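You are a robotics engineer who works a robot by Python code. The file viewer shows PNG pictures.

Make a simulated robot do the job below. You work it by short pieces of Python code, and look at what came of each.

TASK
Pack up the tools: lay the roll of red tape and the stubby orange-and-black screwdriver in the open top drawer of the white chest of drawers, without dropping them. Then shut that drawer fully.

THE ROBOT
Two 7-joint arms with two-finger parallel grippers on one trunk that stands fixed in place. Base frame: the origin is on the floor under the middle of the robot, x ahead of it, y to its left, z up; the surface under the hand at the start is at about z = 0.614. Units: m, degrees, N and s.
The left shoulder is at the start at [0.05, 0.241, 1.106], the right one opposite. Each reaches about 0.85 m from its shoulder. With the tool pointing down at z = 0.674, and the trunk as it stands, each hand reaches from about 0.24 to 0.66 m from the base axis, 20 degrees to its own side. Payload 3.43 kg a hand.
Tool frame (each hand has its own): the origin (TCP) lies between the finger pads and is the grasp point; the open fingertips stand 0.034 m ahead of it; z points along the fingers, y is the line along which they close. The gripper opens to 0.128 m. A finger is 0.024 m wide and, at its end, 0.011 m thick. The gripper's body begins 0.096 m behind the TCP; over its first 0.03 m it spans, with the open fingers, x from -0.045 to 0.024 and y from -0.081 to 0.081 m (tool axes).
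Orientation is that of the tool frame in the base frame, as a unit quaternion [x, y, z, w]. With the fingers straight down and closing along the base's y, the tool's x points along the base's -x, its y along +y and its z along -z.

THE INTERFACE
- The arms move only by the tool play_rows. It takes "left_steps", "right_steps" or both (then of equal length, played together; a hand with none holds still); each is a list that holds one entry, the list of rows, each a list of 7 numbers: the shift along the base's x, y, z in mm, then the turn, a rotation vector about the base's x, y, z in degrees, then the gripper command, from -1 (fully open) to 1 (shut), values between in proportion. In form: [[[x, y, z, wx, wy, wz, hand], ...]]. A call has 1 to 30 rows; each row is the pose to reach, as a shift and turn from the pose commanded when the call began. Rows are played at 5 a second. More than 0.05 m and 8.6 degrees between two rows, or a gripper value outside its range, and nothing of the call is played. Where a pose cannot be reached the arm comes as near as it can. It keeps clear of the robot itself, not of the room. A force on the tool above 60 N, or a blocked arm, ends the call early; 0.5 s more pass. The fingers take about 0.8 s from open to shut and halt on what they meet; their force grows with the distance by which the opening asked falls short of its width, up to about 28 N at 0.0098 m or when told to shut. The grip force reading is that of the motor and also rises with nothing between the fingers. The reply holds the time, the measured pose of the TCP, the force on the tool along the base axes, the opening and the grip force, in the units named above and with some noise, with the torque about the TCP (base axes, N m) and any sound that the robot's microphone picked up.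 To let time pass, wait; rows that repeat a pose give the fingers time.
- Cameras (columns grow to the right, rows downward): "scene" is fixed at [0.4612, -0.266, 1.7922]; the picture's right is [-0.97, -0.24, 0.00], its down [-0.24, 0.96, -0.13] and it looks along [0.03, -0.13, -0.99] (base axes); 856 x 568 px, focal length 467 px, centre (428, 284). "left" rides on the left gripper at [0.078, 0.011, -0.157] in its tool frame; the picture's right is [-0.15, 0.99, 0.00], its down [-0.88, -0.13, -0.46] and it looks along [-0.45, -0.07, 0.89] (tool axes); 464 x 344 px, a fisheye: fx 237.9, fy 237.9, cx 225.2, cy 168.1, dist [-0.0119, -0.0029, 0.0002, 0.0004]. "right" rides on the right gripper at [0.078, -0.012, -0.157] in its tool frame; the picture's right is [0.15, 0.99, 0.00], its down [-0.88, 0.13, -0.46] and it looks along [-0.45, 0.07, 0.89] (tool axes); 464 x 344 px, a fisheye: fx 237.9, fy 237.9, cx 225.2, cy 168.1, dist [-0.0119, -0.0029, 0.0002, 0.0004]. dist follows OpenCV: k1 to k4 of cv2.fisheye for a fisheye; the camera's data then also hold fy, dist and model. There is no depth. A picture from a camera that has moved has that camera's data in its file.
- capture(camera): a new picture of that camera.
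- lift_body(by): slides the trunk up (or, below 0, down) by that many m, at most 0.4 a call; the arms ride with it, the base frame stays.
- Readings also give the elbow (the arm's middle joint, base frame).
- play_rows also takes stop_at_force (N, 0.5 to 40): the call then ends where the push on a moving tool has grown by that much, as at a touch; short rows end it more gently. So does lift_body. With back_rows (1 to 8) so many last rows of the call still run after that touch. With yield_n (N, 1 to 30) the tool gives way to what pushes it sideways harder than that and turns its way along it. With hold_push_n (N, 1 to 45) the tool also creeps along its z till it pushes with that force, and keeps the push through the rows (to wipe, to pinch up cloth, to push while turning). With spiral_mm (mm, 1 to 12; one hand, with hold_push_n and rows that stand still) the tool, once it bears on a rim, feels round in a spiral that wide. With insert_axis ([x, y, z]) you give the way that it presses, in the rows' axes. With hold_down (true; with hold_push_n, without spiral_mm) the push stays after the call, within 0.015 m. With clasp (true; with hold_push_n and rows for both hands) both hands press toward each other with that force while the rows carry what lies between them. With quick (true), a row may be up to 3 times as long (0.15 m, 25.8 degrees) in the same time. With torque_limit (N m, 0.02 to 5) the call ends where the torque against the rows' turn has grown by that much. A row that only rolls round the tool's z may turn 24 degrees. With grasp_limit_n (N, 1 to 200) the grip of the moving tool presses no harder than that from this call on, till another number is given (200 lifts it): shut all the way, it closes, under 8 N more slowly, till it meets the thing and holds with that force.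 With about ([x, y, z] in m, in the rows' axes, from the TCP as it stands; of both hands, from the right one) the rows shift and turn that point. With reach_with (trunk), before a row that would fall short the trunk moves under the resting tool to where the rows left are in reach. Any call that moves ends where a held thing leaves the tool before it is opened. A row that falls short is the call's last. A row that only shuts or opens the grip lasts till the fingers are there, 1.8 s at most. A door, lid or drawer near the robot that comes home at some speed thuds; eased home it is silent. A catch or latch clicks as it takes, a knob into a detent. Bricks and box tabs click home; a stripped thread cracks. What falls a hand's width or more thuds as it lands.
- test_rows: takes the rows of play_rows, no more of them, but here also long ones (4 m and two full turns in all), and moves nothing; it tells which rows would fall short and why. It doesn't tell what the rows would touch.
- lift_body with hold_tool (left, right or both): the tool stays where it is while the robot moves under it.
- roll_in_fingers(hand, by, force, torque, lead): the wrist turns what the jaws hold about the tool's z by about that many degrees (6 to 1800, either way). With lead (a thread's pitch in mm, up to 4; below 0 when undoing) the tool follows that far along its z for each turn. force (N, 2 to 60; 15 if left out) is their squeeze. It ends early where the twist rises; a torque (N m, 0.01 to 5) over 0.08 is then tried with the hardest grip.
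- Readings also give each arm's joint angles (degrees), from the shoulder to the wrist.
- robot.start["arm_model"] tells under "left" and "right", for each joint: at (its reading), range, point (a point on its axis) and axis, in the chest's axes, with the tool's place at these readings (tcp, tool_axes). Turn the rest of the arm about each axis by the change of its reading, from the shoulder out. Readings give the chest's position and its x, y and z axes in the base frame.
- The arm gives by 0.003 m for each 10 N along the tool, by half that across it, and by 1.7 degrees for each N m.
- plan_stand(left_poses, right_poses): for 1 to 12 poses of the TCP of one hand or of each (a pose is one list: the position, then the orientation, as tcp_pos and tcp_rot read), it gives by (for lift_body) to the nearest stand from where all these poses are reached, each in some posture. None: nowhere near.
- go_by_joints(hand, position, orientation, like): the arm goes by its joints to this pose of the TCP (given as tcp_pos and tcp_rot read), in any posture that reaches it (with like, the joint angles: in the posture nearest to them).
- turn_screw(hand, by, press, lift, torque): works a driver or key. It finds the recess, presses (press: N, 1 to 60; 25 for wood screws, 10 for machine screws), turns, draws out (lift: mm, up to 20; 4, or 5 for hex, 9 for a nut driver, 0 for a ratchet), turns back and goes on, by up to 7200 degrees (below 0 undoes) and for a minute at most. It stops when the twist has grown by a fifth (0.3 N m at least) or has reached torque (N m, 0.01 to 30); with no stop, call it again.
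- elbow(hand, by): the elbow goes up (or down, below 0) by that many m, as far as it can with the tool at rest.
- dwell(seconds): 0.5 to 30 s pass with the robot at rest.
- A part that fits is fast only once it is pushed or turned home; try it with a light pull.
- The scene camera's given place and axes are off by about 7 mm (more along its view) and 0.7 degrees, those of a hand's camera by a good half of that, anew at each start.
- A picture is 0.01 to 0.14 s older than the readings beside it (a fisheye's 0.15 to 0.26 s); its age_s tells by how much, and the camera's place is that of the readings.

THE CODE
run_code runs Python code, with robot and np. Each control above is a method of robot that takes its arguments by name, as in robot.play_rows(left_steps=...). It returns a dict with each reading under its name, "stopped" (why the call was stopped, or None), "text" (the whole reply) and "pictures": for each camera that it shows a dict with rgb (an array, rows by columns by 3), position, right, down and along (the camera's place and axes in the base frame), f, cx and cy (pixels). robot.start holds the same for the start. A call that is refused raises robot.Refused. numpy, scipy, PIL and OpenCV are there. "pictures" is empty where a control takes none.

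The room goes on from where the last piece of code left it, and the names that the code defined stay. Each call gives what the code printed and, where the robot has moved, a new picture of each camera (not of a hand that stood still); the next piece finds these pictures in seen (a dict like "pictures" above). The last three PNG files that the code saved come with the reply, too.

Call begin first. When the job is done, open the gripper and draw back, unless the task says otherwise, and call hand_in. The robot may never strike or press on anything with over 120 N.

Request:
begin()

```text
The code runs in /workdir/runs/start0.
t: 0.0
left_tcp_pos: [0.3726, -0.0226, 1.01]
left_tcp_rot: [-0.001, 1.0, 0.0, 0.001]
left_force: [-0.1, -0.5, -1.0]
left_torque: [0.01, 0.01, -0.02]
left_opening: 0.1282
left_finger_force: 0.0
left_joint angles: [144.8, 0.0, -124.8, 95.8, -31.3, 65.7, -116.3]
left_elbow: [0.2376, 0.2244, 1.3546]
right_tcp_pos: [0.3371, -0.3796, 1.0295]
right_tcp_rot: [0.0, 1.0, 0.0, -0.001]
right_force: [-0.6, 0.8, 1.0]
right_torque: [-0.01, 0.0, -0.02]
right_opening: 0.1277
right_finger_force: 0.1
right_joint angles: [3.4, 128.4, 4.9, 116.0, 128.4, -80.9, 23.3]
right_elbow: [0.0545, -0.4839, 1.3015]
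trunk travel left (down, up): [-0.277, 0.124]
chest position: [0.0004, -0.0005, 1.105]
chest axes: [[1.0, 0.0, 0.0], [0.0, 1.0, 0.0], [0.0, 0.0, 1.0]]
at 0 s; pictures: scene, right, left
```

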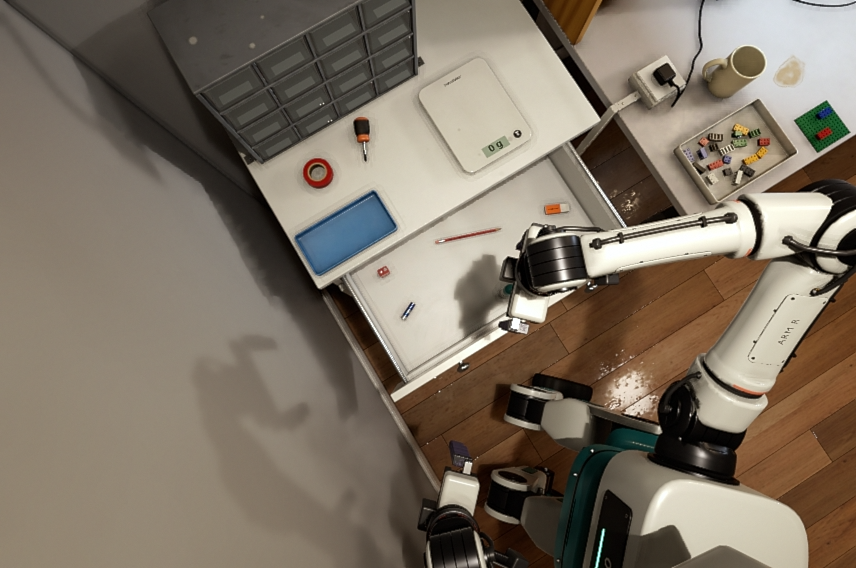

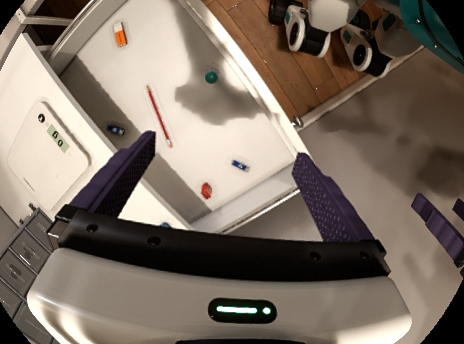

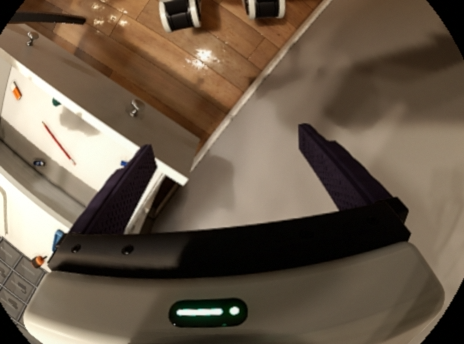

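```python
import numpy as np, cv2
from PIL import Image
s=robot.start
print(s.keys())
for k,v in s['pictures'].items():
    print(k,{a:(b if a!='rgb' else b.shape) for a,b in v.items()})
print(s['arm_model'])
im=s['pictures']['scene']['rgb']
Image.fromarray(im[0:430,180:680]).resize((1500,1290),Image.LANCZOS).save('a.png')
Image.fromarray(s['pictures']['right']['rgb']).resize((1392,1032),Image.LANCZOS).save('b.png')
Image.fromarray(s['pictures']['left']['rgb']).resize((1392,1032),Image.LANCZOS).save('c.png')
```

```text
dict_keys(['stopped', 'text', 't', 'left_tcp_pos', 'left_tcp_rot', 'left_force', 'left_torque', 'left_opening', 'left_finger_force', 'left_joint angles', 'left_elbow', 'right_tcp_pos', 'right_tcp_rot', 'right_force', 'right_torque', 'right_opening', 'right_finger_force', 'right_joint angles', 'right_elbow', 'trunk travel left (down, up)', 'chest position', 'chest axes', 'pictures', 'arm_model'])
scene {'position': array([ 0.4612, -0.266 ,  1.7922]), 'right': array([-0.9707, -0.2405,  0.    ]), 'down': array([-0.2384,  0.9624, -0.1305]), 'along': array([ 0.0314, -0.1266, -0.9915]), 'f': 466.9, 'cx': 428.0, 'cy': 284.0, 'age_s': 0.03, 'rgb': (568, 856, 3)}
right {'position': array([ 0.2602, -0.3906,  1.1872]), 'right': array([-0.1469,  0.9892,  0.0012]), 'down': array([0.8804, 0.1303, 0.4561]), 'along': array([ 0.451 ,  0.0681, -0.89  ]), 'f': 237.9, 'cx': 225.2, 'cy': 168.1, 'fy': 237.9, 'dist': array([-0.0119, -0.0029,  0.0002,  0.0004]), 'model': 'fisheye', 'age_s': 0.173, 'rgb': (344, 464, 3)}
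left {'position': array([ 0.2933, -0.011 ,  1.1657]), 'right': array([ 1.444e-01,  9.895e-01, -4.000e-04]), 'down': array([ 0.88  , -0.1283,  0.4573]), 'along': array([ 0.4525, -0.0664, -0.8893]), 'f': 237.9, 'cx': 225.2, 'cy': 168.1, 'fy': 237.9, 'dist': array([-0.0119, -0.0029,  0.0002,  0.0004]), 'model': 'fisheye', 'age_s': 0.216, 'rgb': (344, 464, 3)}
{'left': {'at': [144.79, 0.02, -124.79, 95.81, -31.34, 65.73, -116.31], 'range': [[-66.0, 170.0], [-23.0, 147.0], [-147.0, 147.0], [2.0, 144.0], [-164.0, 164.0], [-115.0, 115.0], [-172.0, 172.0]], 'point': [[0.05, 0.1767, 0.0], [0.05, 0.2411, 0.0], [0.1036, 0.2412, 0.076], [0.2381, 0.2248, 0.2467], [0.2894, 0.1447, 0.223], [0.3722, -0.0219, 0.1394], [0.3722, -0.022, 0.0844]], 'axis': [[0.0, -1.0, 0.0], [-0.8171, 0.0, 0.5765], [-0.5765, -0.0004, -0.8171], [0.6709, 0.5705, -0.4737], [-0.4056, 0.8171, 0.4097], [0.8959, 0.4442, 0.001], [-0.0016, 0.001, 1.0]], 'slides': [False, False, False, False, False, False, False], 'tcp': [0.3725, -0.0222, -0.0966], 'tool_axes': [[-1.0, -0.001, -0.0016], [-0.001, 1.0, -0.001], [0.0016, -0.001, -1.0]]}, 'right': {'at': [3.44, 128.41, 4.9, 116.02, 128.39, -80.87, 23.32], 'range': [[-66.0, 170.0], [-23.0, 147.0], [-147.0, 147.0], [2.0, 144.0], [-164.0, 164.0], [-115.0, 115.0], [-172.0, 172.0]], 'point': [[0.05, -0.1768, 0.0], [0.05, -0.2412, 0.0], [0.0465, -0.314, 0.0577], [0.0582, -0.483, 0.1948], [0.1533, -0.459, 0.1919], [0.3382, -0.3792, 0.1596], [0.3382, -0.3792, 0.1046]], 'axis': [[0.0, -1.0, 0.0], [-0.9982, 0.0, -0.0601], [-0.0373, -0.7835, 0.6202], [-0.1321, 0.6191, 0.7742], [0.9065, 0.3913, -0.1583], [0.3963, -0.9181, -0.0004], [0.0002, 0.0005, -1.0]], 'slides': [False, False, False, False, False, False, False], 'tcp': [0.3383, -0.3791, -0.0764], 'tool_axes': [[-1.0, -0.0004, -0.0002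], [-0.0004, 1.0, 0.0005], [0.0002, 0.0005, -1.0]]}}
at 0 s; pictures: a.png, b.png, c.png
```

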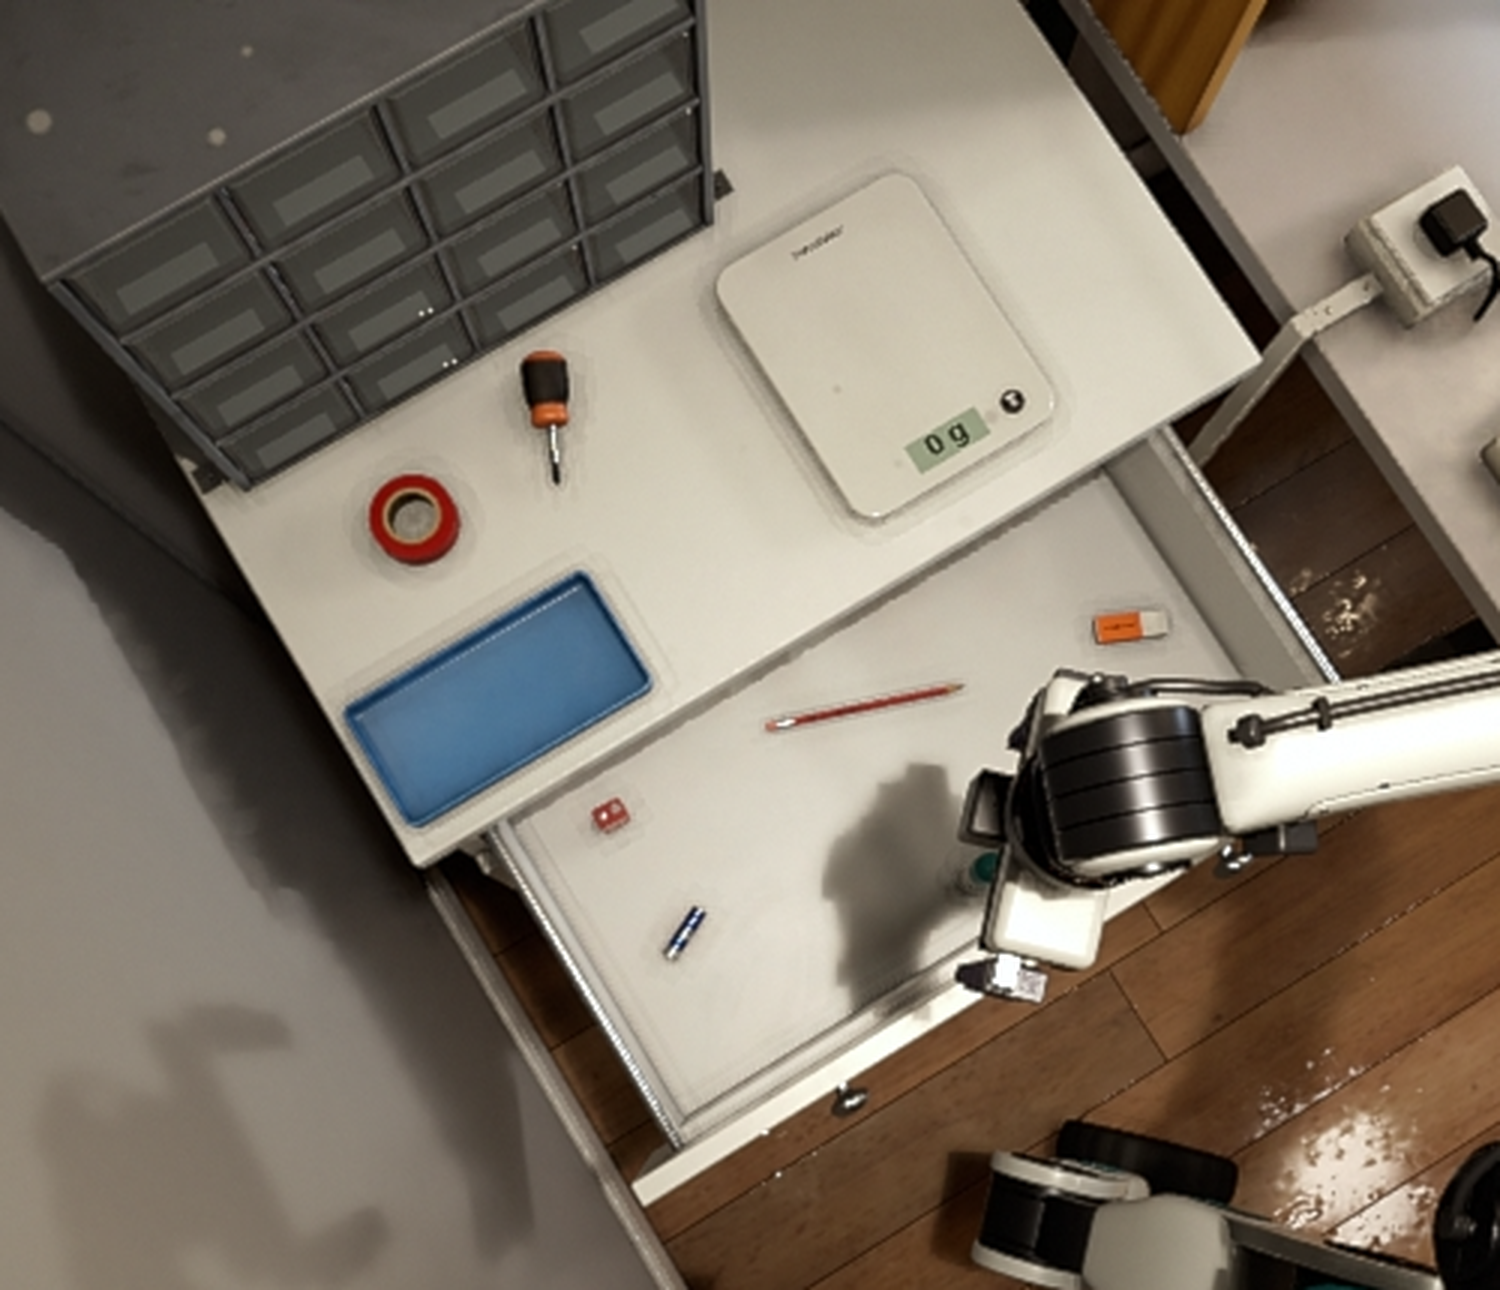

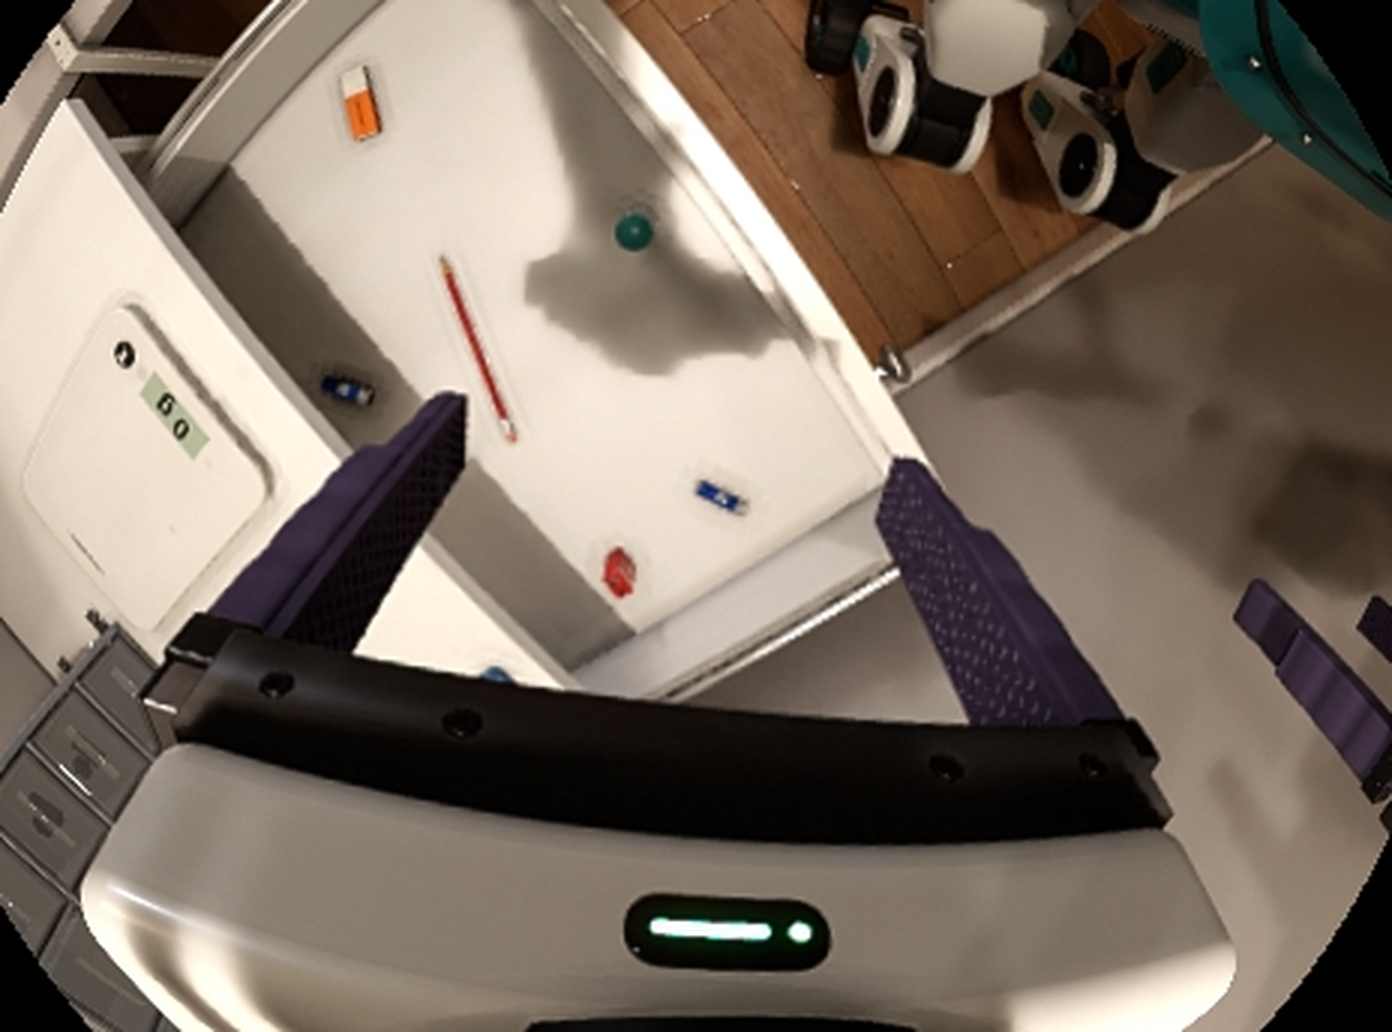

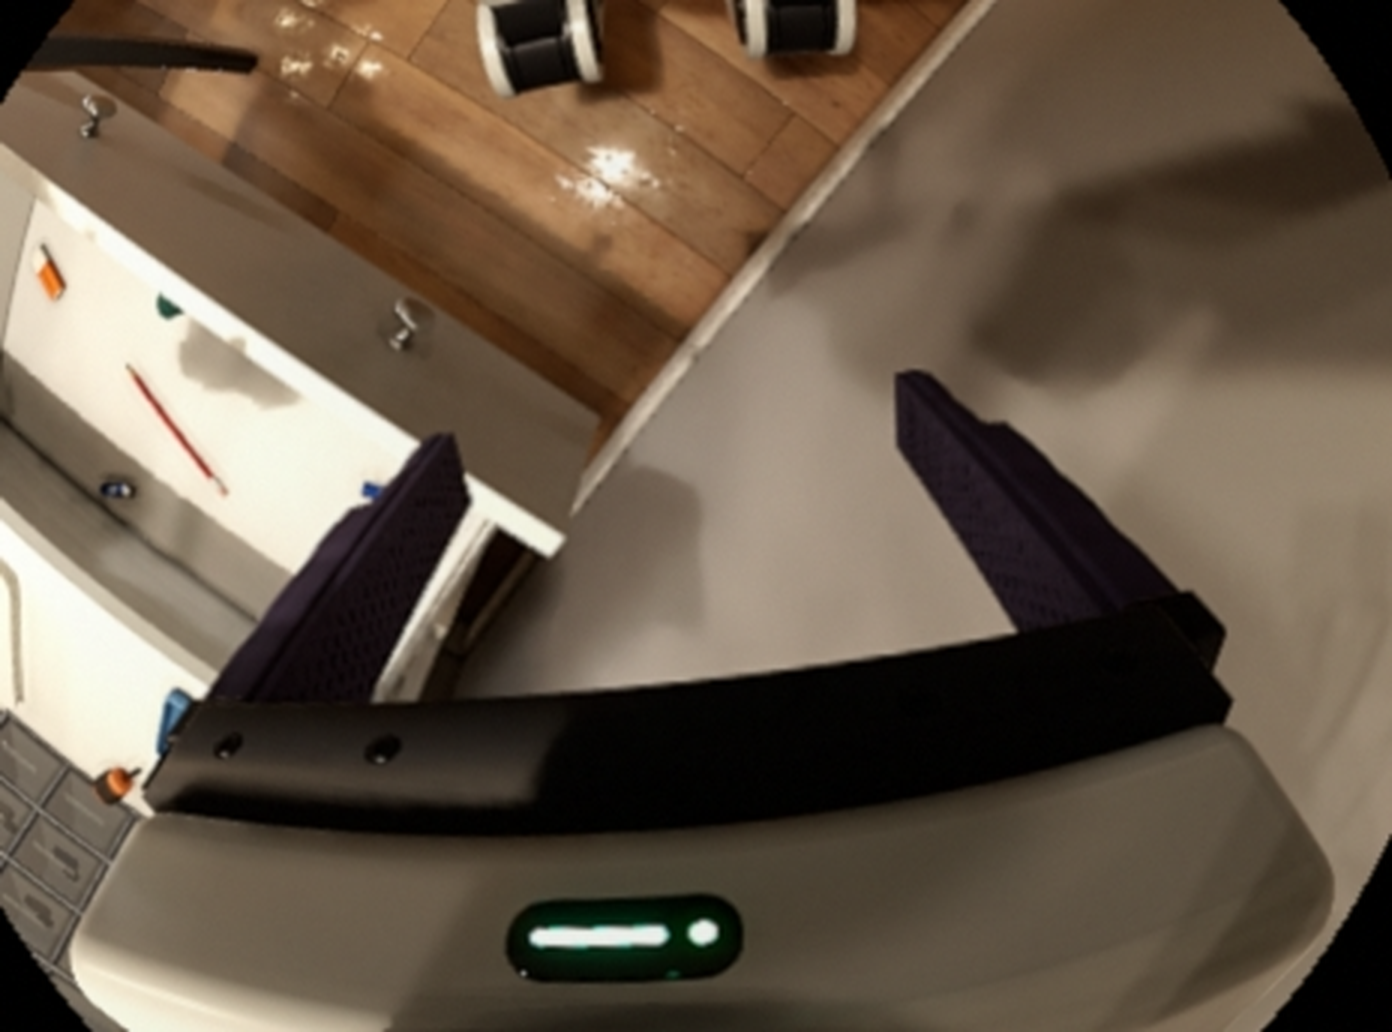

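```python
from scipy.spatial.transform import Rotation as R
def ray(c,u,v):
    x=(u-c['cx'])/c['f']; y=(v-c['cy'])/c.get('fy',c['f'])
    if c.get('model')=='fisheye':
        td=np.hypot(x,y); k=c['dist']; t=td
        for _ in range(20):
            t=td/(1+k[0]*t**2+k[1]*t**4+k[2]*t**6+k[3]*t**8)
        if td<1e-9: d=np.array([0,0,1.])
        else: d=np.array([np.sin(t)*x/td,np.sin(t)*y/td,np.cos(t)])
    else: d=np.array([x,y,1.])
    w=d[0]*np.array(c['right'])+d[1]*np.array(c['down'])+d[2]*np.array(c['along'])
    return np.array(c['position']),w/np.linalg.norm(w)
def proj(c,p):
    q=np.array(p)-np.array(c['position'])
    d=np.array([q@c['right'],q@c['down'],q@c['along']])
    if c.get('model')=='fisheye':
        r=np.hypot(d[0],d[1]); t=np.arctan2(r,d[2]); k=c['dist']
        td=t*(1+k[0]*t**2+k[1]*t**4+k[2]*t**6+k[3]*t**8)
        return np.array([c['cx']+c['f']*td*d[0]/r,c['cy']+c['f']*td*d[1]/r])
    return np.array([c['cx']+c['f']*d[0]/d[2],c['cy']+c['f']*d[1]/d[2]])
def onz(c,u,v,z):
    o,d=ray(c,u,v); return o+d*(z-o[2])/d[2]
def tri(obs):
    A=np.zeros((3,3));b=np.zeros(3);rs=[]
    for c,u,v in obs:
        o,d=ray(c,u,v);M=np.eye(3)-np.outer(d,d);A+=M;b+=M@o;rs.append((o,M))
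    p=np.linalg.solve(A,b)
    return p.round(4),[round(float(np.linalg.norm(M@(p-o))),4) for o,M in rs]
S0=s['pictures']['scene'];R0=s['pictures']['right'];L0=s['pictures']['left']
def sc(x,y): return (S0,180+(x+.5)/3-.5,(y+.5)/3-.5)
def rr(x,y): return (R0,(x+.5)/3-.5,(y+.5)/3-.5)
def ll(x,y): return (L0,(x+.5)/3-.5,(y+.5)/3-.5)
print('eraser',tri([sc(1118,628),rr(364,113),ll(50,280)]))
print('pencil tip',tri([sc(963,686),rr(443,257),ll(128,366)]))
print('pencil end',tri([sc(768,726),rr(513,440),ll(226,493)]))
print('battery',tri([sc(685,932),rr(721,496)]))
print('die',tri([sc(610,815),rr(620,573)]))
print('scale button',tri([sc(1013,401),rr(124,353)]))
print('chest corner R',tri([sc(1261,358),rr(70,98)]))
print('knobL',tri([sc(850,1100),rr(895,364),ll(405,322)]))
print('knobR',tri([sc(1232,862),ll(97,108)]))
print('front corner L',tri([sc(643,1205),ll(565,540)]), tri([sc(632,1185),ll(553,557)]))
print('screwdriver',tri([sc(549,413),ll(117,782)]))
```

```text
eraser (array([ 0.2253, -0.6791,  0.5925]), [0.0133, 0.016, 0.0088])
pencil tip (array([ 0.3491, -0.5922,  0.5945]), [0.0153, 0.0165, 0.0072])
pencil end (array([ 0.507 , -0.5147,  0.6005]), [0.0159, 0.0152, 0.007])
battery (array([ 0.5236, -0.3253,  0.6516]), [0.0127, 0.0127])
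die (array([ 0.609 , -0.4022,  0.6542]), [0.0133, 0.0133])
scale button (array([ 0.387 , -0.7591,  0.8095]), [0.0084, 0.0084])
chest corner R (array([ 0.1969, -0.8802,  0.7435]), [0.0041, 0.0041])
knobL (array([ 0.368 , -0.2223,  0.6934]), [0.0167, 0.0111, 0.0088])
knobR (array([ 0.0981, -0.5012,  0.6466]), [0.0076, 0.0076])
front corner L (array([ 0.5092, -0.125 ,  0.759 ]), [0.0088, 0.0088]) (array([ 0.5207, -0.1364,  0.7589]), [0.0093, 0.0093])
screwdriver (array([ 0.7097, -0.6706,  0.8185]), [0.0006, 0.0006])
at 0 s; pictures: none, as the robot has not moved
```

```python
for z in (0.76,0.80):
    print('z',z)
    for n,p in dict(tape=(414,518),sd_butt=(543,352),sd_collar=(550,425),sd_tip=(557,484),cornerL=(417,868),cornerR=(1261,358),orgL=(245,490),orgR=(712,225),tray1=(345,713),tray2=(582,570),tray3=(655,688),tray4=(413,828),frontL=(643,1205),frontL2=(632,1185),frontM=(975,1003)).items():
        c,u,v=sc(*p); print(' ',n,onz(c,u,v,z).round(3))
for n,p in dict(eraser=(1118,628),ptip=(963,686),pend=(768,726),batt=(685,932),die=(610,815),ball=(985,867)).items():
    c,u,v=sc(*p); print(' ',n,onz(c,u,v,0.618).round(3))
for n,p in dict(eraser=(364,113),ptip=(443,257),pend=(513,440),batt=(721,496),die=(620,573),ball=(634,231),car=(347,390)).items():
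    c,u,v=rr(*p); print(' ',n,onz(c,u,v,0.618).round(3))
print('wall', onz(S0,440,487,0.05),onz(S0,330,305,0.05))
```

```text
z 0.76
  tape [ 0.803 -0.588  0.76 ]
  sd_butt [ 0.742 -0.742  0.76 ]
  sd_collar [ 0.721 -0.686  0.76 ]
  sd_tip [ 0.703 -0.641  0.76 ]
  cornerL [ 0.727 -0.328  0.76 ]
  cornerR [ 0.197 -0.872  0.76 ]
  orgL [ 0.935 -0.579  0.76 ]
  orgR [ 0.639 -0.877  0.76 ]
  tray1 [ 0.812 -0.429  0.76 ]
  tray2 [ 0.667 -0.579  0.76 ]
  tray3 [ 0.59  -0.503  0.76 ]
  tray4 [ 0.738 -0.357  0.76 ]
  frontL [ 0.504 -0.132  0.76 ]
  frontL2 [ 0.515 -0.144  0.76 ]
  frontM [ 0.304 -0.331  0.76 ]
z 0.8
  tape [ 0.79  -0.576  0.8  ]
  sd_butt [ 0.731 -0.724  0.8  ]
  sd_collar [ 0.711 -0.67   0.8  ]
  sd_tip [ 0.694 -0.627  0.8  ]
  cornerL [ 0.717 -0.326  0.8  ]
  cornerR [ 0.207 -0.849  0.8  ]
  orgL [ 0.917 -0.567  0.8  ]
  orgR [ 0.633 -0.853  0.8  ]
  tray1 [ 0.798 -0.422  0.8  ]
  tray2 [ 0.659 -0.567  0.8  ]
  tray3 [ 0.585 -0.494  0.8  ]
  tray4 [ 0.728 -0.353  0.8  ]
  frontL [ 0.502 -0.137  0.8  ]
  frontL2 [ 0.513 -0.149  0.8  ]
  frontM [ 0.31  -0.328  0.8  ]
  eraser [ 0.233 -0.684  0.618]
  ptip [ 0.351 -0.601  0.618]
  pend [ 0.506 -0.527  0.618]
  batt [ 0.531 -0.339  0.618]
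  die [ 0.617 -0.42   0.618]
  ball [ 0.299 -0.453  0.618]
  eraser [ 0.232 -0.651  0.618]
  ptip [ 0.351 -0.569  0.618]
  pend [ 0.506 -0.498  0.618]
  batt [ 0.534 -0.309  0.618]
  die [ 0.628 -0.389  0.618]
  ball [ 0.315 -0.416  0.618]
  car [ 0.477 -0.657  0.618]
wall [0.29965021 0.2087635  0.05      ] [ 0.85322004 -0.32335406  0.05      ]
at 0 s; pictures: none, as the robot has not moved
```

```python
AM=s['arm_model']
def fk(q,hand='right',chest=(0,0,1.105),allp=False):
    m=AM[hand]; Rm=np.eye(3); t=np.zeros(3); pts=[]
    for i in range(7):
        p=np.array(m['point'][i]); a=np.array(m['axis'][i]); a=a/np.linalg.norm(a)
        pts.append(Rm@p+t+chest)
        Ri=R.from_rotvec(a*np.radians(q[i]-m['at'][i])).as_matrix()
        t=t+Rm@(p-Ri@p); Rm=Rm@Ri
    P=Rm@np.array(m['tcp'])+t+chest; T=Rm@np.array(m['tool_axes']).T
    return (P,T,np.array(pts)) if allp else (P,T)
def ori(az,pitch,camup=True,roll=0):
    a=np.radians(az);p=np.radians(pitch)
    z=np.array([np.cos(a)*np.cos(p),np.sin(a)*np.cos(p),-np.sin(p)])
    x=np.array([np.cos(a)*np.sin(p),np.sin(a)*np.sin(p),np.cos(p)])
    if not camup: x=-x
    M=np.array([x,np.cross(z,x),z]).T
    return R.from_matrix(M)*R.from_euler('z',roll,degrees=True)
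print(fk(s['right_joint angles'],allp=True))
for name,p,az in (('tape',[0.77,-0.555,0.83],-24),('sd',[0.70,-0.67,0.83],-35),('sd',[0.70,-0.67,0.83],-50)):
    for pitch in (25,30,35,40,45):
        r=robot.plan_stand(right_poses=[p+list(ori(az,pitch).as_quat())])
        print(name,az,pitch,r.get('text') if isinstance(r,dict) else r)
```

```text
(array([ 0.33820516, -0.37915845,  1.02844001]), array([[-9.99999648e-01, -4.61322271e-04, -8.30928743e-04],
       [-4.61980126e-04,  9.99999873e-01,  6.71113117e-04],
       [ 8.30818763e-04,  6.71576644e-04, -9.99999575e-01]]), array([[ 0.05      , -0.1768    ,  1.105     ],
       [ 0.05      , -0.2412    ,  1.105     ],
       [ 0.04654104, -0.31401009,  1.16268974],
       [ 0.0583385 , -0.48303385,  1.2997521 ],
       [ 0.15344333, -0.45905792,  1.29681154],
       [ 0.33834847, -0.37929884,  1.26443997],
       [ 0.33829176, -0.37928942,  1.20944   ]]))
tape -24 25 by: -0.1
tape -24 30 by: None
tape -24 35 by: None
tape -24 40 by: None
tape -24 45 by: None
sd -35 25 by: -0.1
sd -35 30 by: -0.1
sd -35 35 by: None
sd -35 40 by: None
sd -35 45 by: None
sd -50 25 by: -0.2
sd -50 30 by: None
sd -50 35 by: None
sd -50 40 by: None
sd -50 45 by: None
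at 0 s; pictures: scene
```

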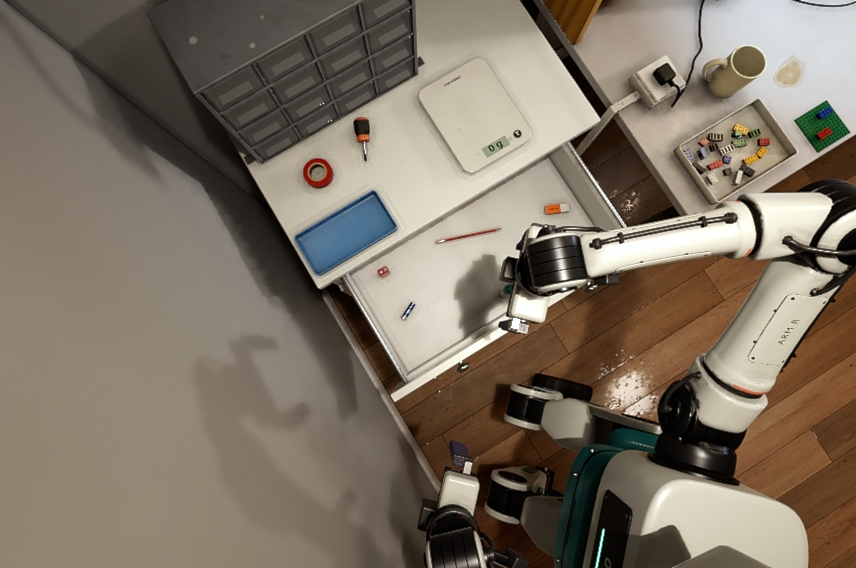

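```python
from scipy.optimize import least_squares
def ik(P,rot,q0,hand='right',cz=1.105,w=0.00005):
    rg=np.array(AM[hand]['range']); q0=np.array(q0,float)
    def f(q):
        p,T=fk(q,hand,(0,0,cz))
        return np.r_[(p-P),0.2*(R.from_matrix(T)*rot.inv()).as_rotvec(),w*(q-q0)]
    r=least_squares(f,np.clip(q0,rg[:,0]+1,rg[:,1]-1),bounds=(rg[:,0]+.5,rg[:,1]-.5))
    return r.x.round(1),np.linalg.norm(r.fun[:3]).round(4),np.degrees(np.linalg.norm(r.fun[3:6])/.2).round(2)
rng=np.random.default_rng(0)
rg=np.array(AM['right']['range'])
for P,o,cz in (([0.77,-0.555,0.83],ori(-24,27),1.0),([0.6,-0.52,0.98],ori(-30,45),1.105)):
    print(P)
    for i in range(10):
        q,e1,e2=ik(np.array(P),o,rng.uniform(rg[:,0],rg[:,1]) if i else s['right_joint angles'],cz=cz,w=1e-5)
        if e1<0.003: print(q,e1,e2,fk(q,'right',(0,0,cz),True)[2][3].round(3))
last=s
def cur(hand='right',r=None):
    r=r or last
    return np.array(r[hand+'_tcp_pos']),R.from_quat(r[hand+'_tcp_rot'])
def mkrows(P0,R0_,P1,R1,g,step=0.03,astep=6,n=None):
    d=(np.array(P1)-P0); rv=(R1*R0_.inv()).as_rotvec(degrees=True)
    n=n or int(max(1,np.ceil(np.linalg.norm(d)/step),np.ceil(np.linalg.norm(rv)/astep)))
    return [[float(x) for x in np.r_[d*1000*k/n,rv*k/n,g]] for k in range(1,n+1)]
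P0,Q0=cur()
rows=mkrows(P0,Q0,[0.50,-0.48,1.03],ori(-30,55,False),-1)
print(robot.test_rows(right_steps=[rows])['text'])
```

```text
[0.77, -0.555, 0.83]
[ 102.9   37.7 -144.9   45.1 -117.7   16.2   78.2] 0.0 0.01 [ 0.3   -0.422  1.04 ]
[  60.5   33.   -20.4   45.2 -163.5   41.9   19.9] 0.0 0.0 [ 0.289 -0.404  0.886]
[  60.5   33.   -20.3   45.2 -163.5   41.9   19.9] 0.0 0.01 [ 0.289 -0.404  0.886]
[  59.    26.3   -2.7   45.2    7.2  -43.4 -170.3] 0.0 0.0 [ 0.299 -0.378  0.874]
[  69.    42.   -53.3   45.2   31.3  -37.2 -143.4] 0.0 0.0 [ 0.279 -0.437  0.925]
[0.6, -0.52, 0.98]
[ -32.3  139.7    2.6   92.1   83.4  -29.1 -104.1] 0.0 0.0 [ 0.193 -0.441  1.295]
[106.2 -18.5 103.1  92.2 111.4  51.  -56.5] 0.0 0.0 [ 0.339 -0.161  1.184]
[ -32.3  140.3    1.9   92.1   83.9  -28.5 -103.9] 0.0 0.01 [ 0.195 -0.439  1.296]
[ -39.3  121.9   26.3   92.1 -109.1   47.6   69.1] 0.0 0.0 [ 0.172 -0.5    1.226]
[ 63.1  -6.5  46.5  92.1 145.5  87.1 -27. ] 0.0 0.0 [ 0.332 -0.221  0.977]
[ -42.5  119.    32.5   92.1   68.7  -50.8 -112.4] 0.0 0.0 [ 0.17  -0.507  1.211]
every row is in reach
at 0 s; pictures: scene
```

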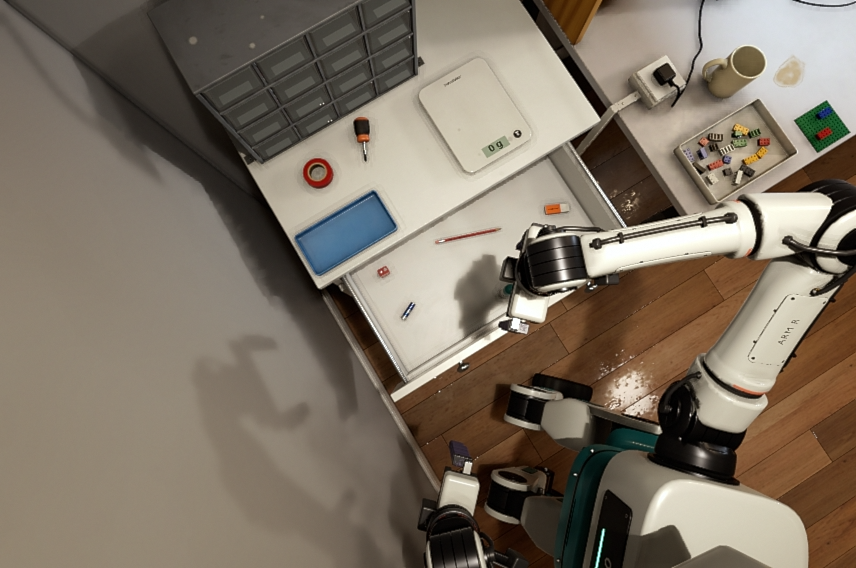

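```python
cmd={'right':cur()}
views=[]
def show(r,hand='right'):
    print('t',r.get('t'),'stopped',r['stopped'])
    for k in ('tcp_pos','tcp_rot','force','opening','finger_force','joint angles','elbow'):
        print(' ',k,r.get(hand+'_'+k),end=';')
    print(' chest',r.get('chest position'))
    for l in r['text'].split('\n'):
        if not (l.startswith('left_') or l.startswith('right_') or l.startswith('t:') or l.startswith('chest') or l.startswith('trunk')): print('  >',l)
def move(P,Q,g,step=0.03,astep=6,n=None,hand='right',**kw):
    global last
    P0,Q0=cmd[hand]
    rows=mkrows(P0,Q0,P,Q,g,step,astep,n)
    assert len(rows)<=30,len(rows)
    r=robot.play_rows(**{hand+'_steps':[rows]},**kw); last=r
    cmd[hand]=(np.array(P,float),Q)
    if r['stopped']: cmd[hand]=cur(hand,r)
    show(r,hand); return r
def snap(cam='right',fn=None,k=3):
    r=robot.capture(camera=cam); c=r['pictures'][cam]; c=dict(c); 
    c['tcp']=(r.get(cam+'_tcp_pos'),r.get(cam+'_tcp_rot'))
    if fn: 
        h,w=c['rgb'].shape[:2]
        Image.fromarray(c['rgb']).resize((w*k,h*k),Image.LANCZOS).save(fn)
    return c
r=move([0.50,-0.48,1.03],ori(-30,55,False),-1)
robot.dwell(seconds=0.5)
V1=snap('right','a.png'); print({k:v for k,v in V1.items() if k!='rgb'})
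```

```text
t 2.1 stopped None
  tcp_pos [0.5016, -0.4817, 1.0293];  tcp_rot [0.245, 0.922, -0.078, 0.29];  force [0.9, 0.2, 0.8];  opening 0.1277;  finger_force 0.3;  joint angles [-9.1, 132.2, 1.6, 107.1, 97.0, -49.1, 60.7];  elbow [0.1015, -0.4694, 1.3079]; chest [-0.0006, -0.0005, 1.1056]
  > right joints allow a turn about the tool's z of: [110.0, -230.0]
{'position': array([ 0.3635, -0.4147,  1.1133]), 'right': array([ 0.3853,  0.9189, -0.0846]), 'down': array([ 0.4646, -0.1139,  0.8782]), 'along': array([ 0.7973, -0.3777, -0.4708]), 'f': 237.9, 'cx': 225.2, 'cy': 168.1, 'fy': 237.9, 'dist': array([-0.0119, -0.0029,  0.0002,  0.0004]), 'model': 'fisheye', 'age_s': 0.187, 'tcp': (None, None)}
at 3 s; pictures: scene, right, a.png
```

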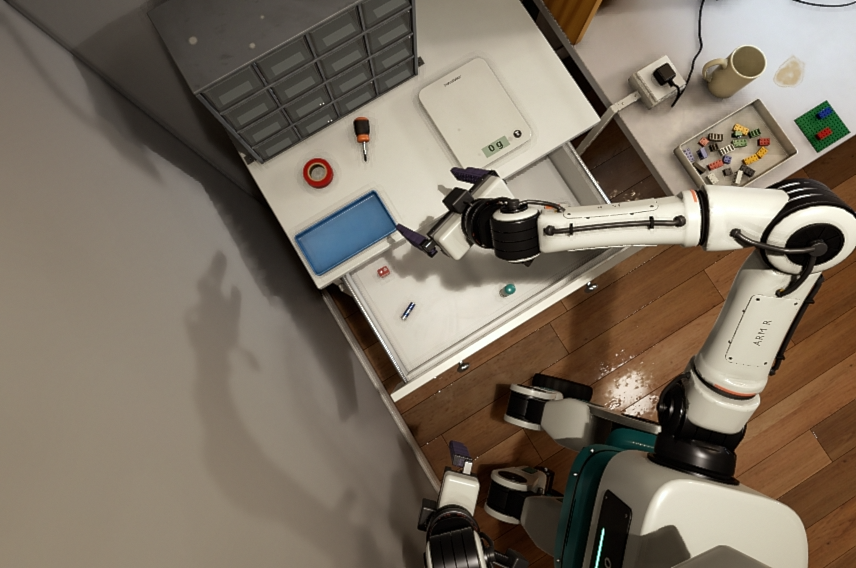

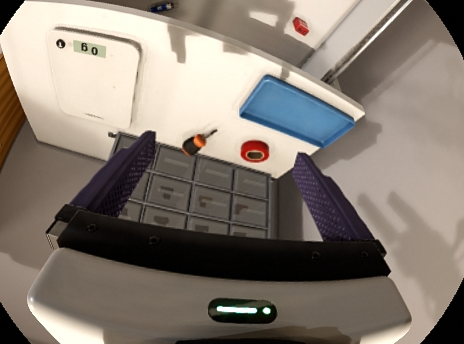

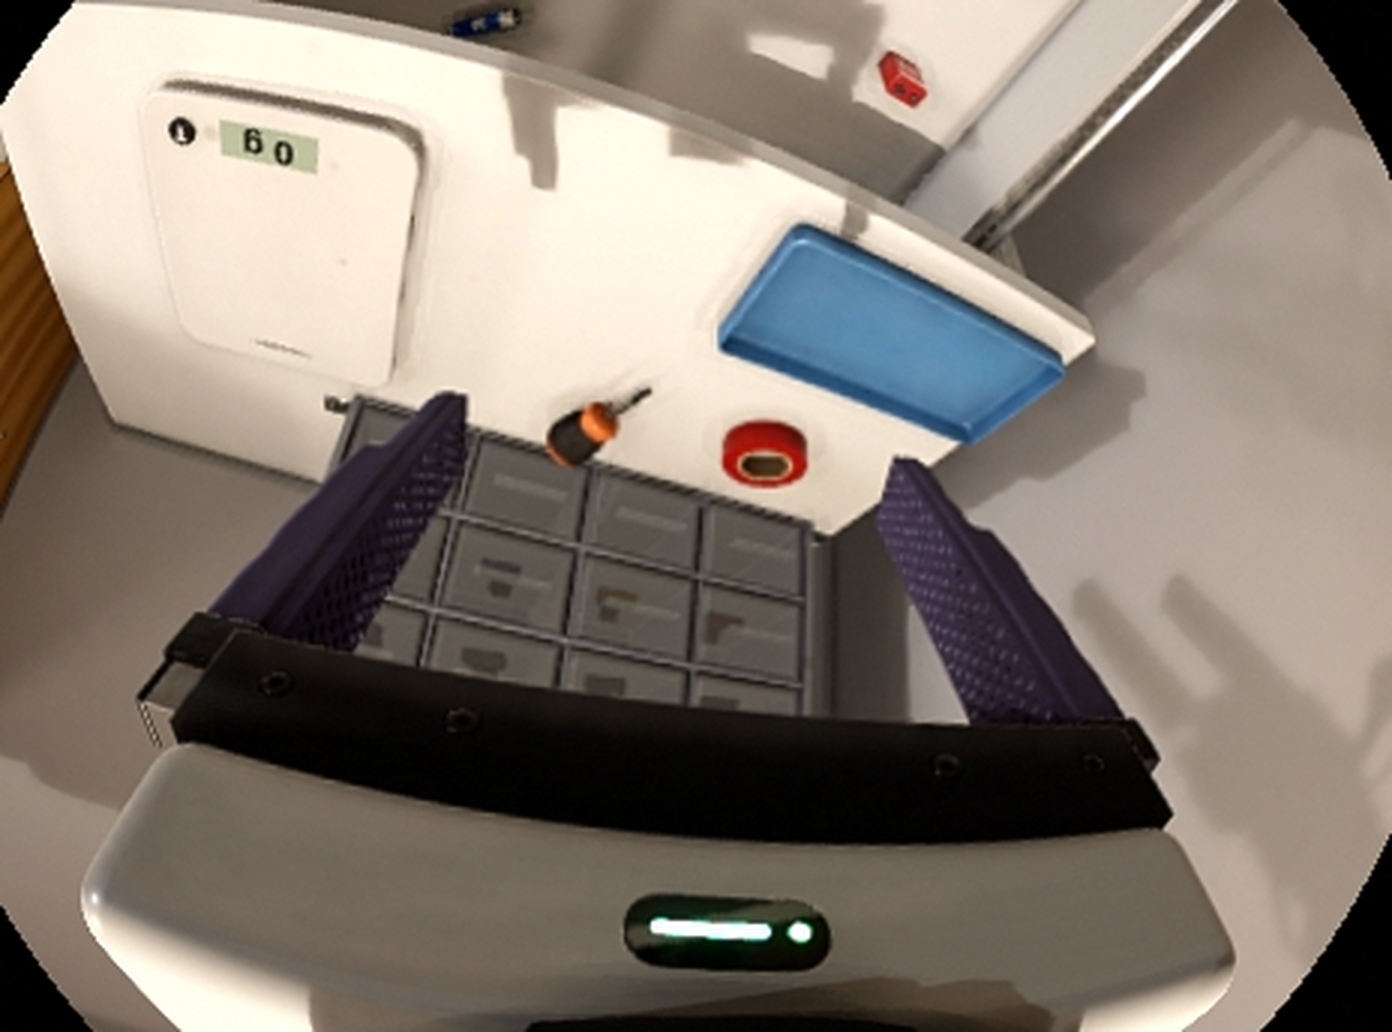

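```python
S1=snap('scene')
r=move([0.50,-0.48,1.03],ori(-30,55,False,-90),-1,astep=8)
robot.dwell(seconds=0.5)
V2=snap('right','a.png'); S2=snap('scene')
r=move([0.50,-0.48,1.03],ori(-30,55,False,-180),-1,astep=8)
r=move([0.53,-0.49,1.03],ori(-30,35,True),-1)
robot.dwell(seconds=0.5)
V3=snap('right','b.png'); S3=snap('scene')
```

```text
t 5.4 stopped None
  tcp_pos [0.5017, -0.48, 1.0294];  tcp_rot [-0.48, 0.825, -0.259, 0.15];  force [-0.3, -0.7, 0.1];  opening 0.1277;  finger_force 0.1;  joint angles [-9.2, 128.4, 4.6, 107.4, 93.8, -52.9, -28.7];  elbow [0.1002, -0.4827, 1.2933]; chest [0.0005, -0.0003, 1.105]
  > right joints allow a turn about the tool's z of: [200.0, -140.0]
t 8.7 stopped None
  tcp_pos [0.5016, -0.4793, 1.0303];  tcp_rot [0.922, -0.246, 0.29, 0.075];  force [0.1, 0.7, -0.6];  opening 0.1277;  finger_force 0.0;  joint angles [-9.5, 126.4, 6.8, 107.3, 92.6, -55.5, -118.3];  elbow [0.1002, -0.4893, 1.2815]; chest [-0.0003, 0.0001, 1.1052]
  > right joints allow a turn about the tool's z of: [290.0, -50.0]
t 9.8 stopped None
  tcp_pos [0.5308, -0.4884, 1.03];  tcp_rot [0.858, -0.23, 0.444, 0.119];  force [-0.3, -0.7, 0.8];  opening 0.1277;  finger_force 0.1;  joint angles [-11.2, 124.4, 2.9, 116.8, 55.2, -49.5, -88.9];  elbow [0.1041, -0.4939, 1.2756]; chest [-0.0002, 0.0001, 1.1052]
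  > right joints allow a turn about the tool's z of: [280.0, -100.0]
at 10 s; pictures: scene, right, a.png, b.png
```

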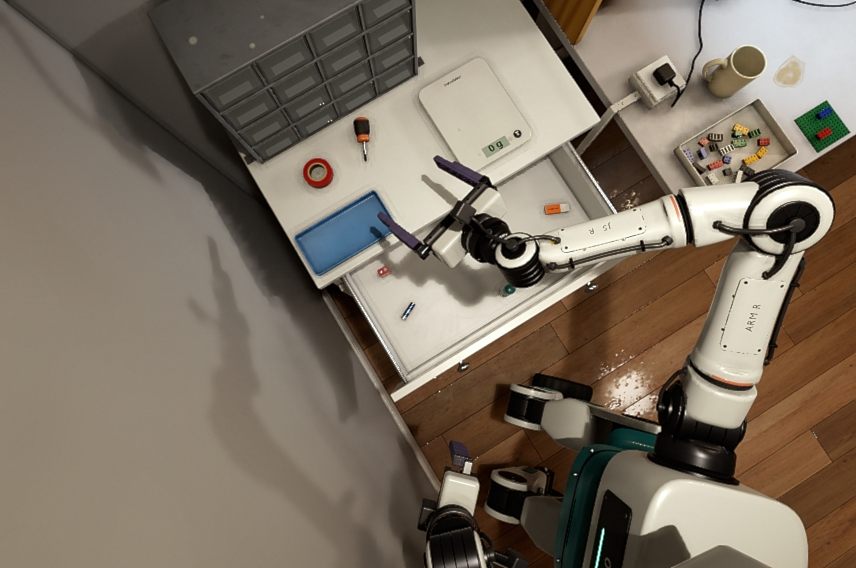

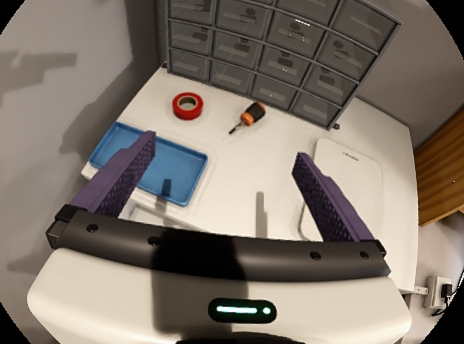

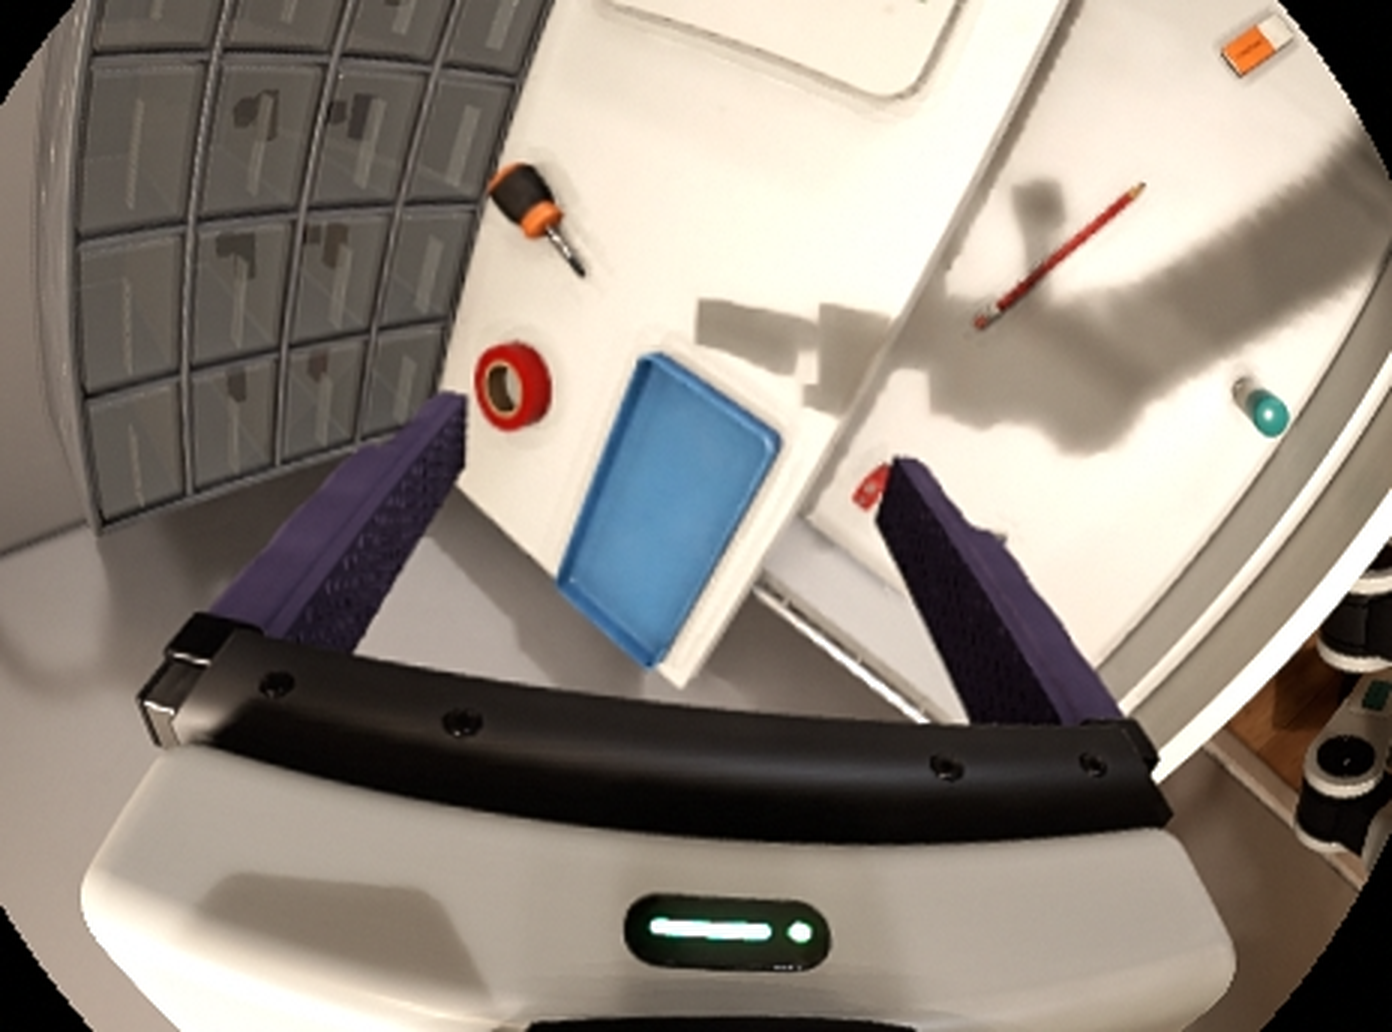

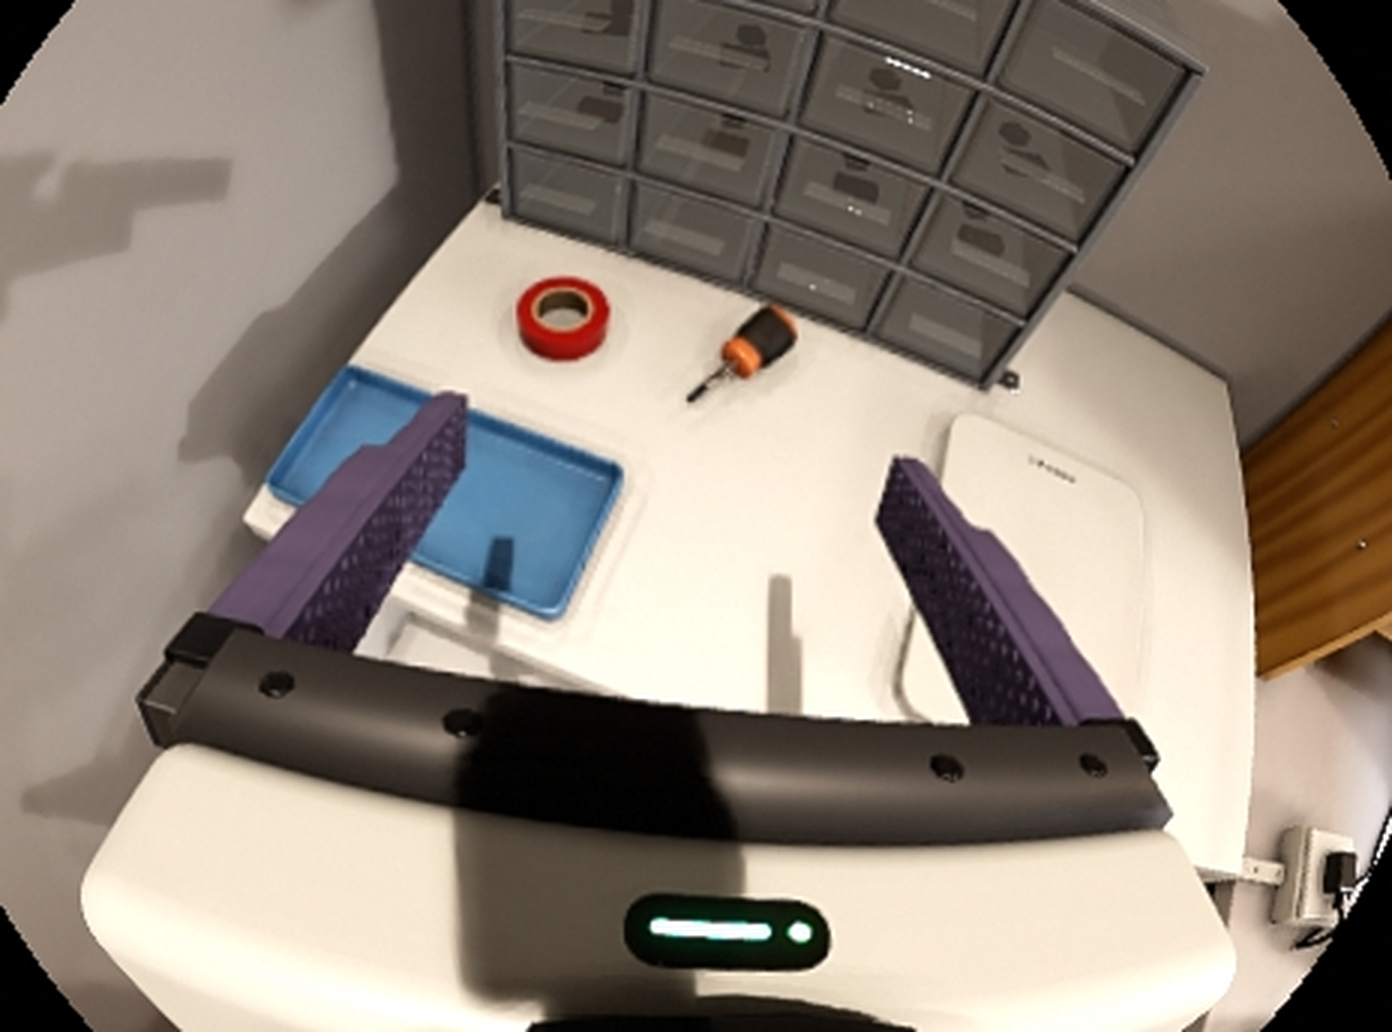

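```python
r=move([0.58,-0.63,0.95],ori(-25,30,True),-1)
robot.dwell(seconds=0.5)
V4=snap('right','a.png'); S4=snap('scene')
r=move([0.66,-0.50,0.93],ori(-28,28,True),-1)
robot.dwell(seconds=0.5)
V5=snap('right','b.png'); S5=snap('scene')
```

```text
t 11.9 stopped None
  tcp_pos [0.58, -0.6317, 0.9495];  tcp_rot [0.846, -0.186, 0.488, 0.106];  force [-0.1, 0.7, 0.1];  opening 0.1277;  finger_force 0.0;  joint angles [-29.3, 111.0, 3.1, 89.5, 36.6, -22.7, -93.7];  elbow [0.1223, -0.5313, 1.1951]; chest [-0.0005, 0.0002, 1.1052]
  > right joints allow a turn about the tool's z of: [290.0, -190.0]
t 14.1 stopped None
  tcp_pos [0.6623, -0.4992, 0.9297];  tcp_rot [0.832, -0.209, 0.499, 0.123];  force [-0.1, -0.7, -0.2];  opening 0.1277;  finger_force 0.1;  joint angles [-57.2, 130.5, 26.7, 89.3, 30.9, -41.0, -69.0];  elbow [0.2321, -0.4695, 1.2041]; chest [-0.0004, 0.0002, 1.1052]
  > right joints allow a turn about the tool's z of: [250.0, -130.0]
at 15 s; pictures: scene, right, a.png, b.png
```

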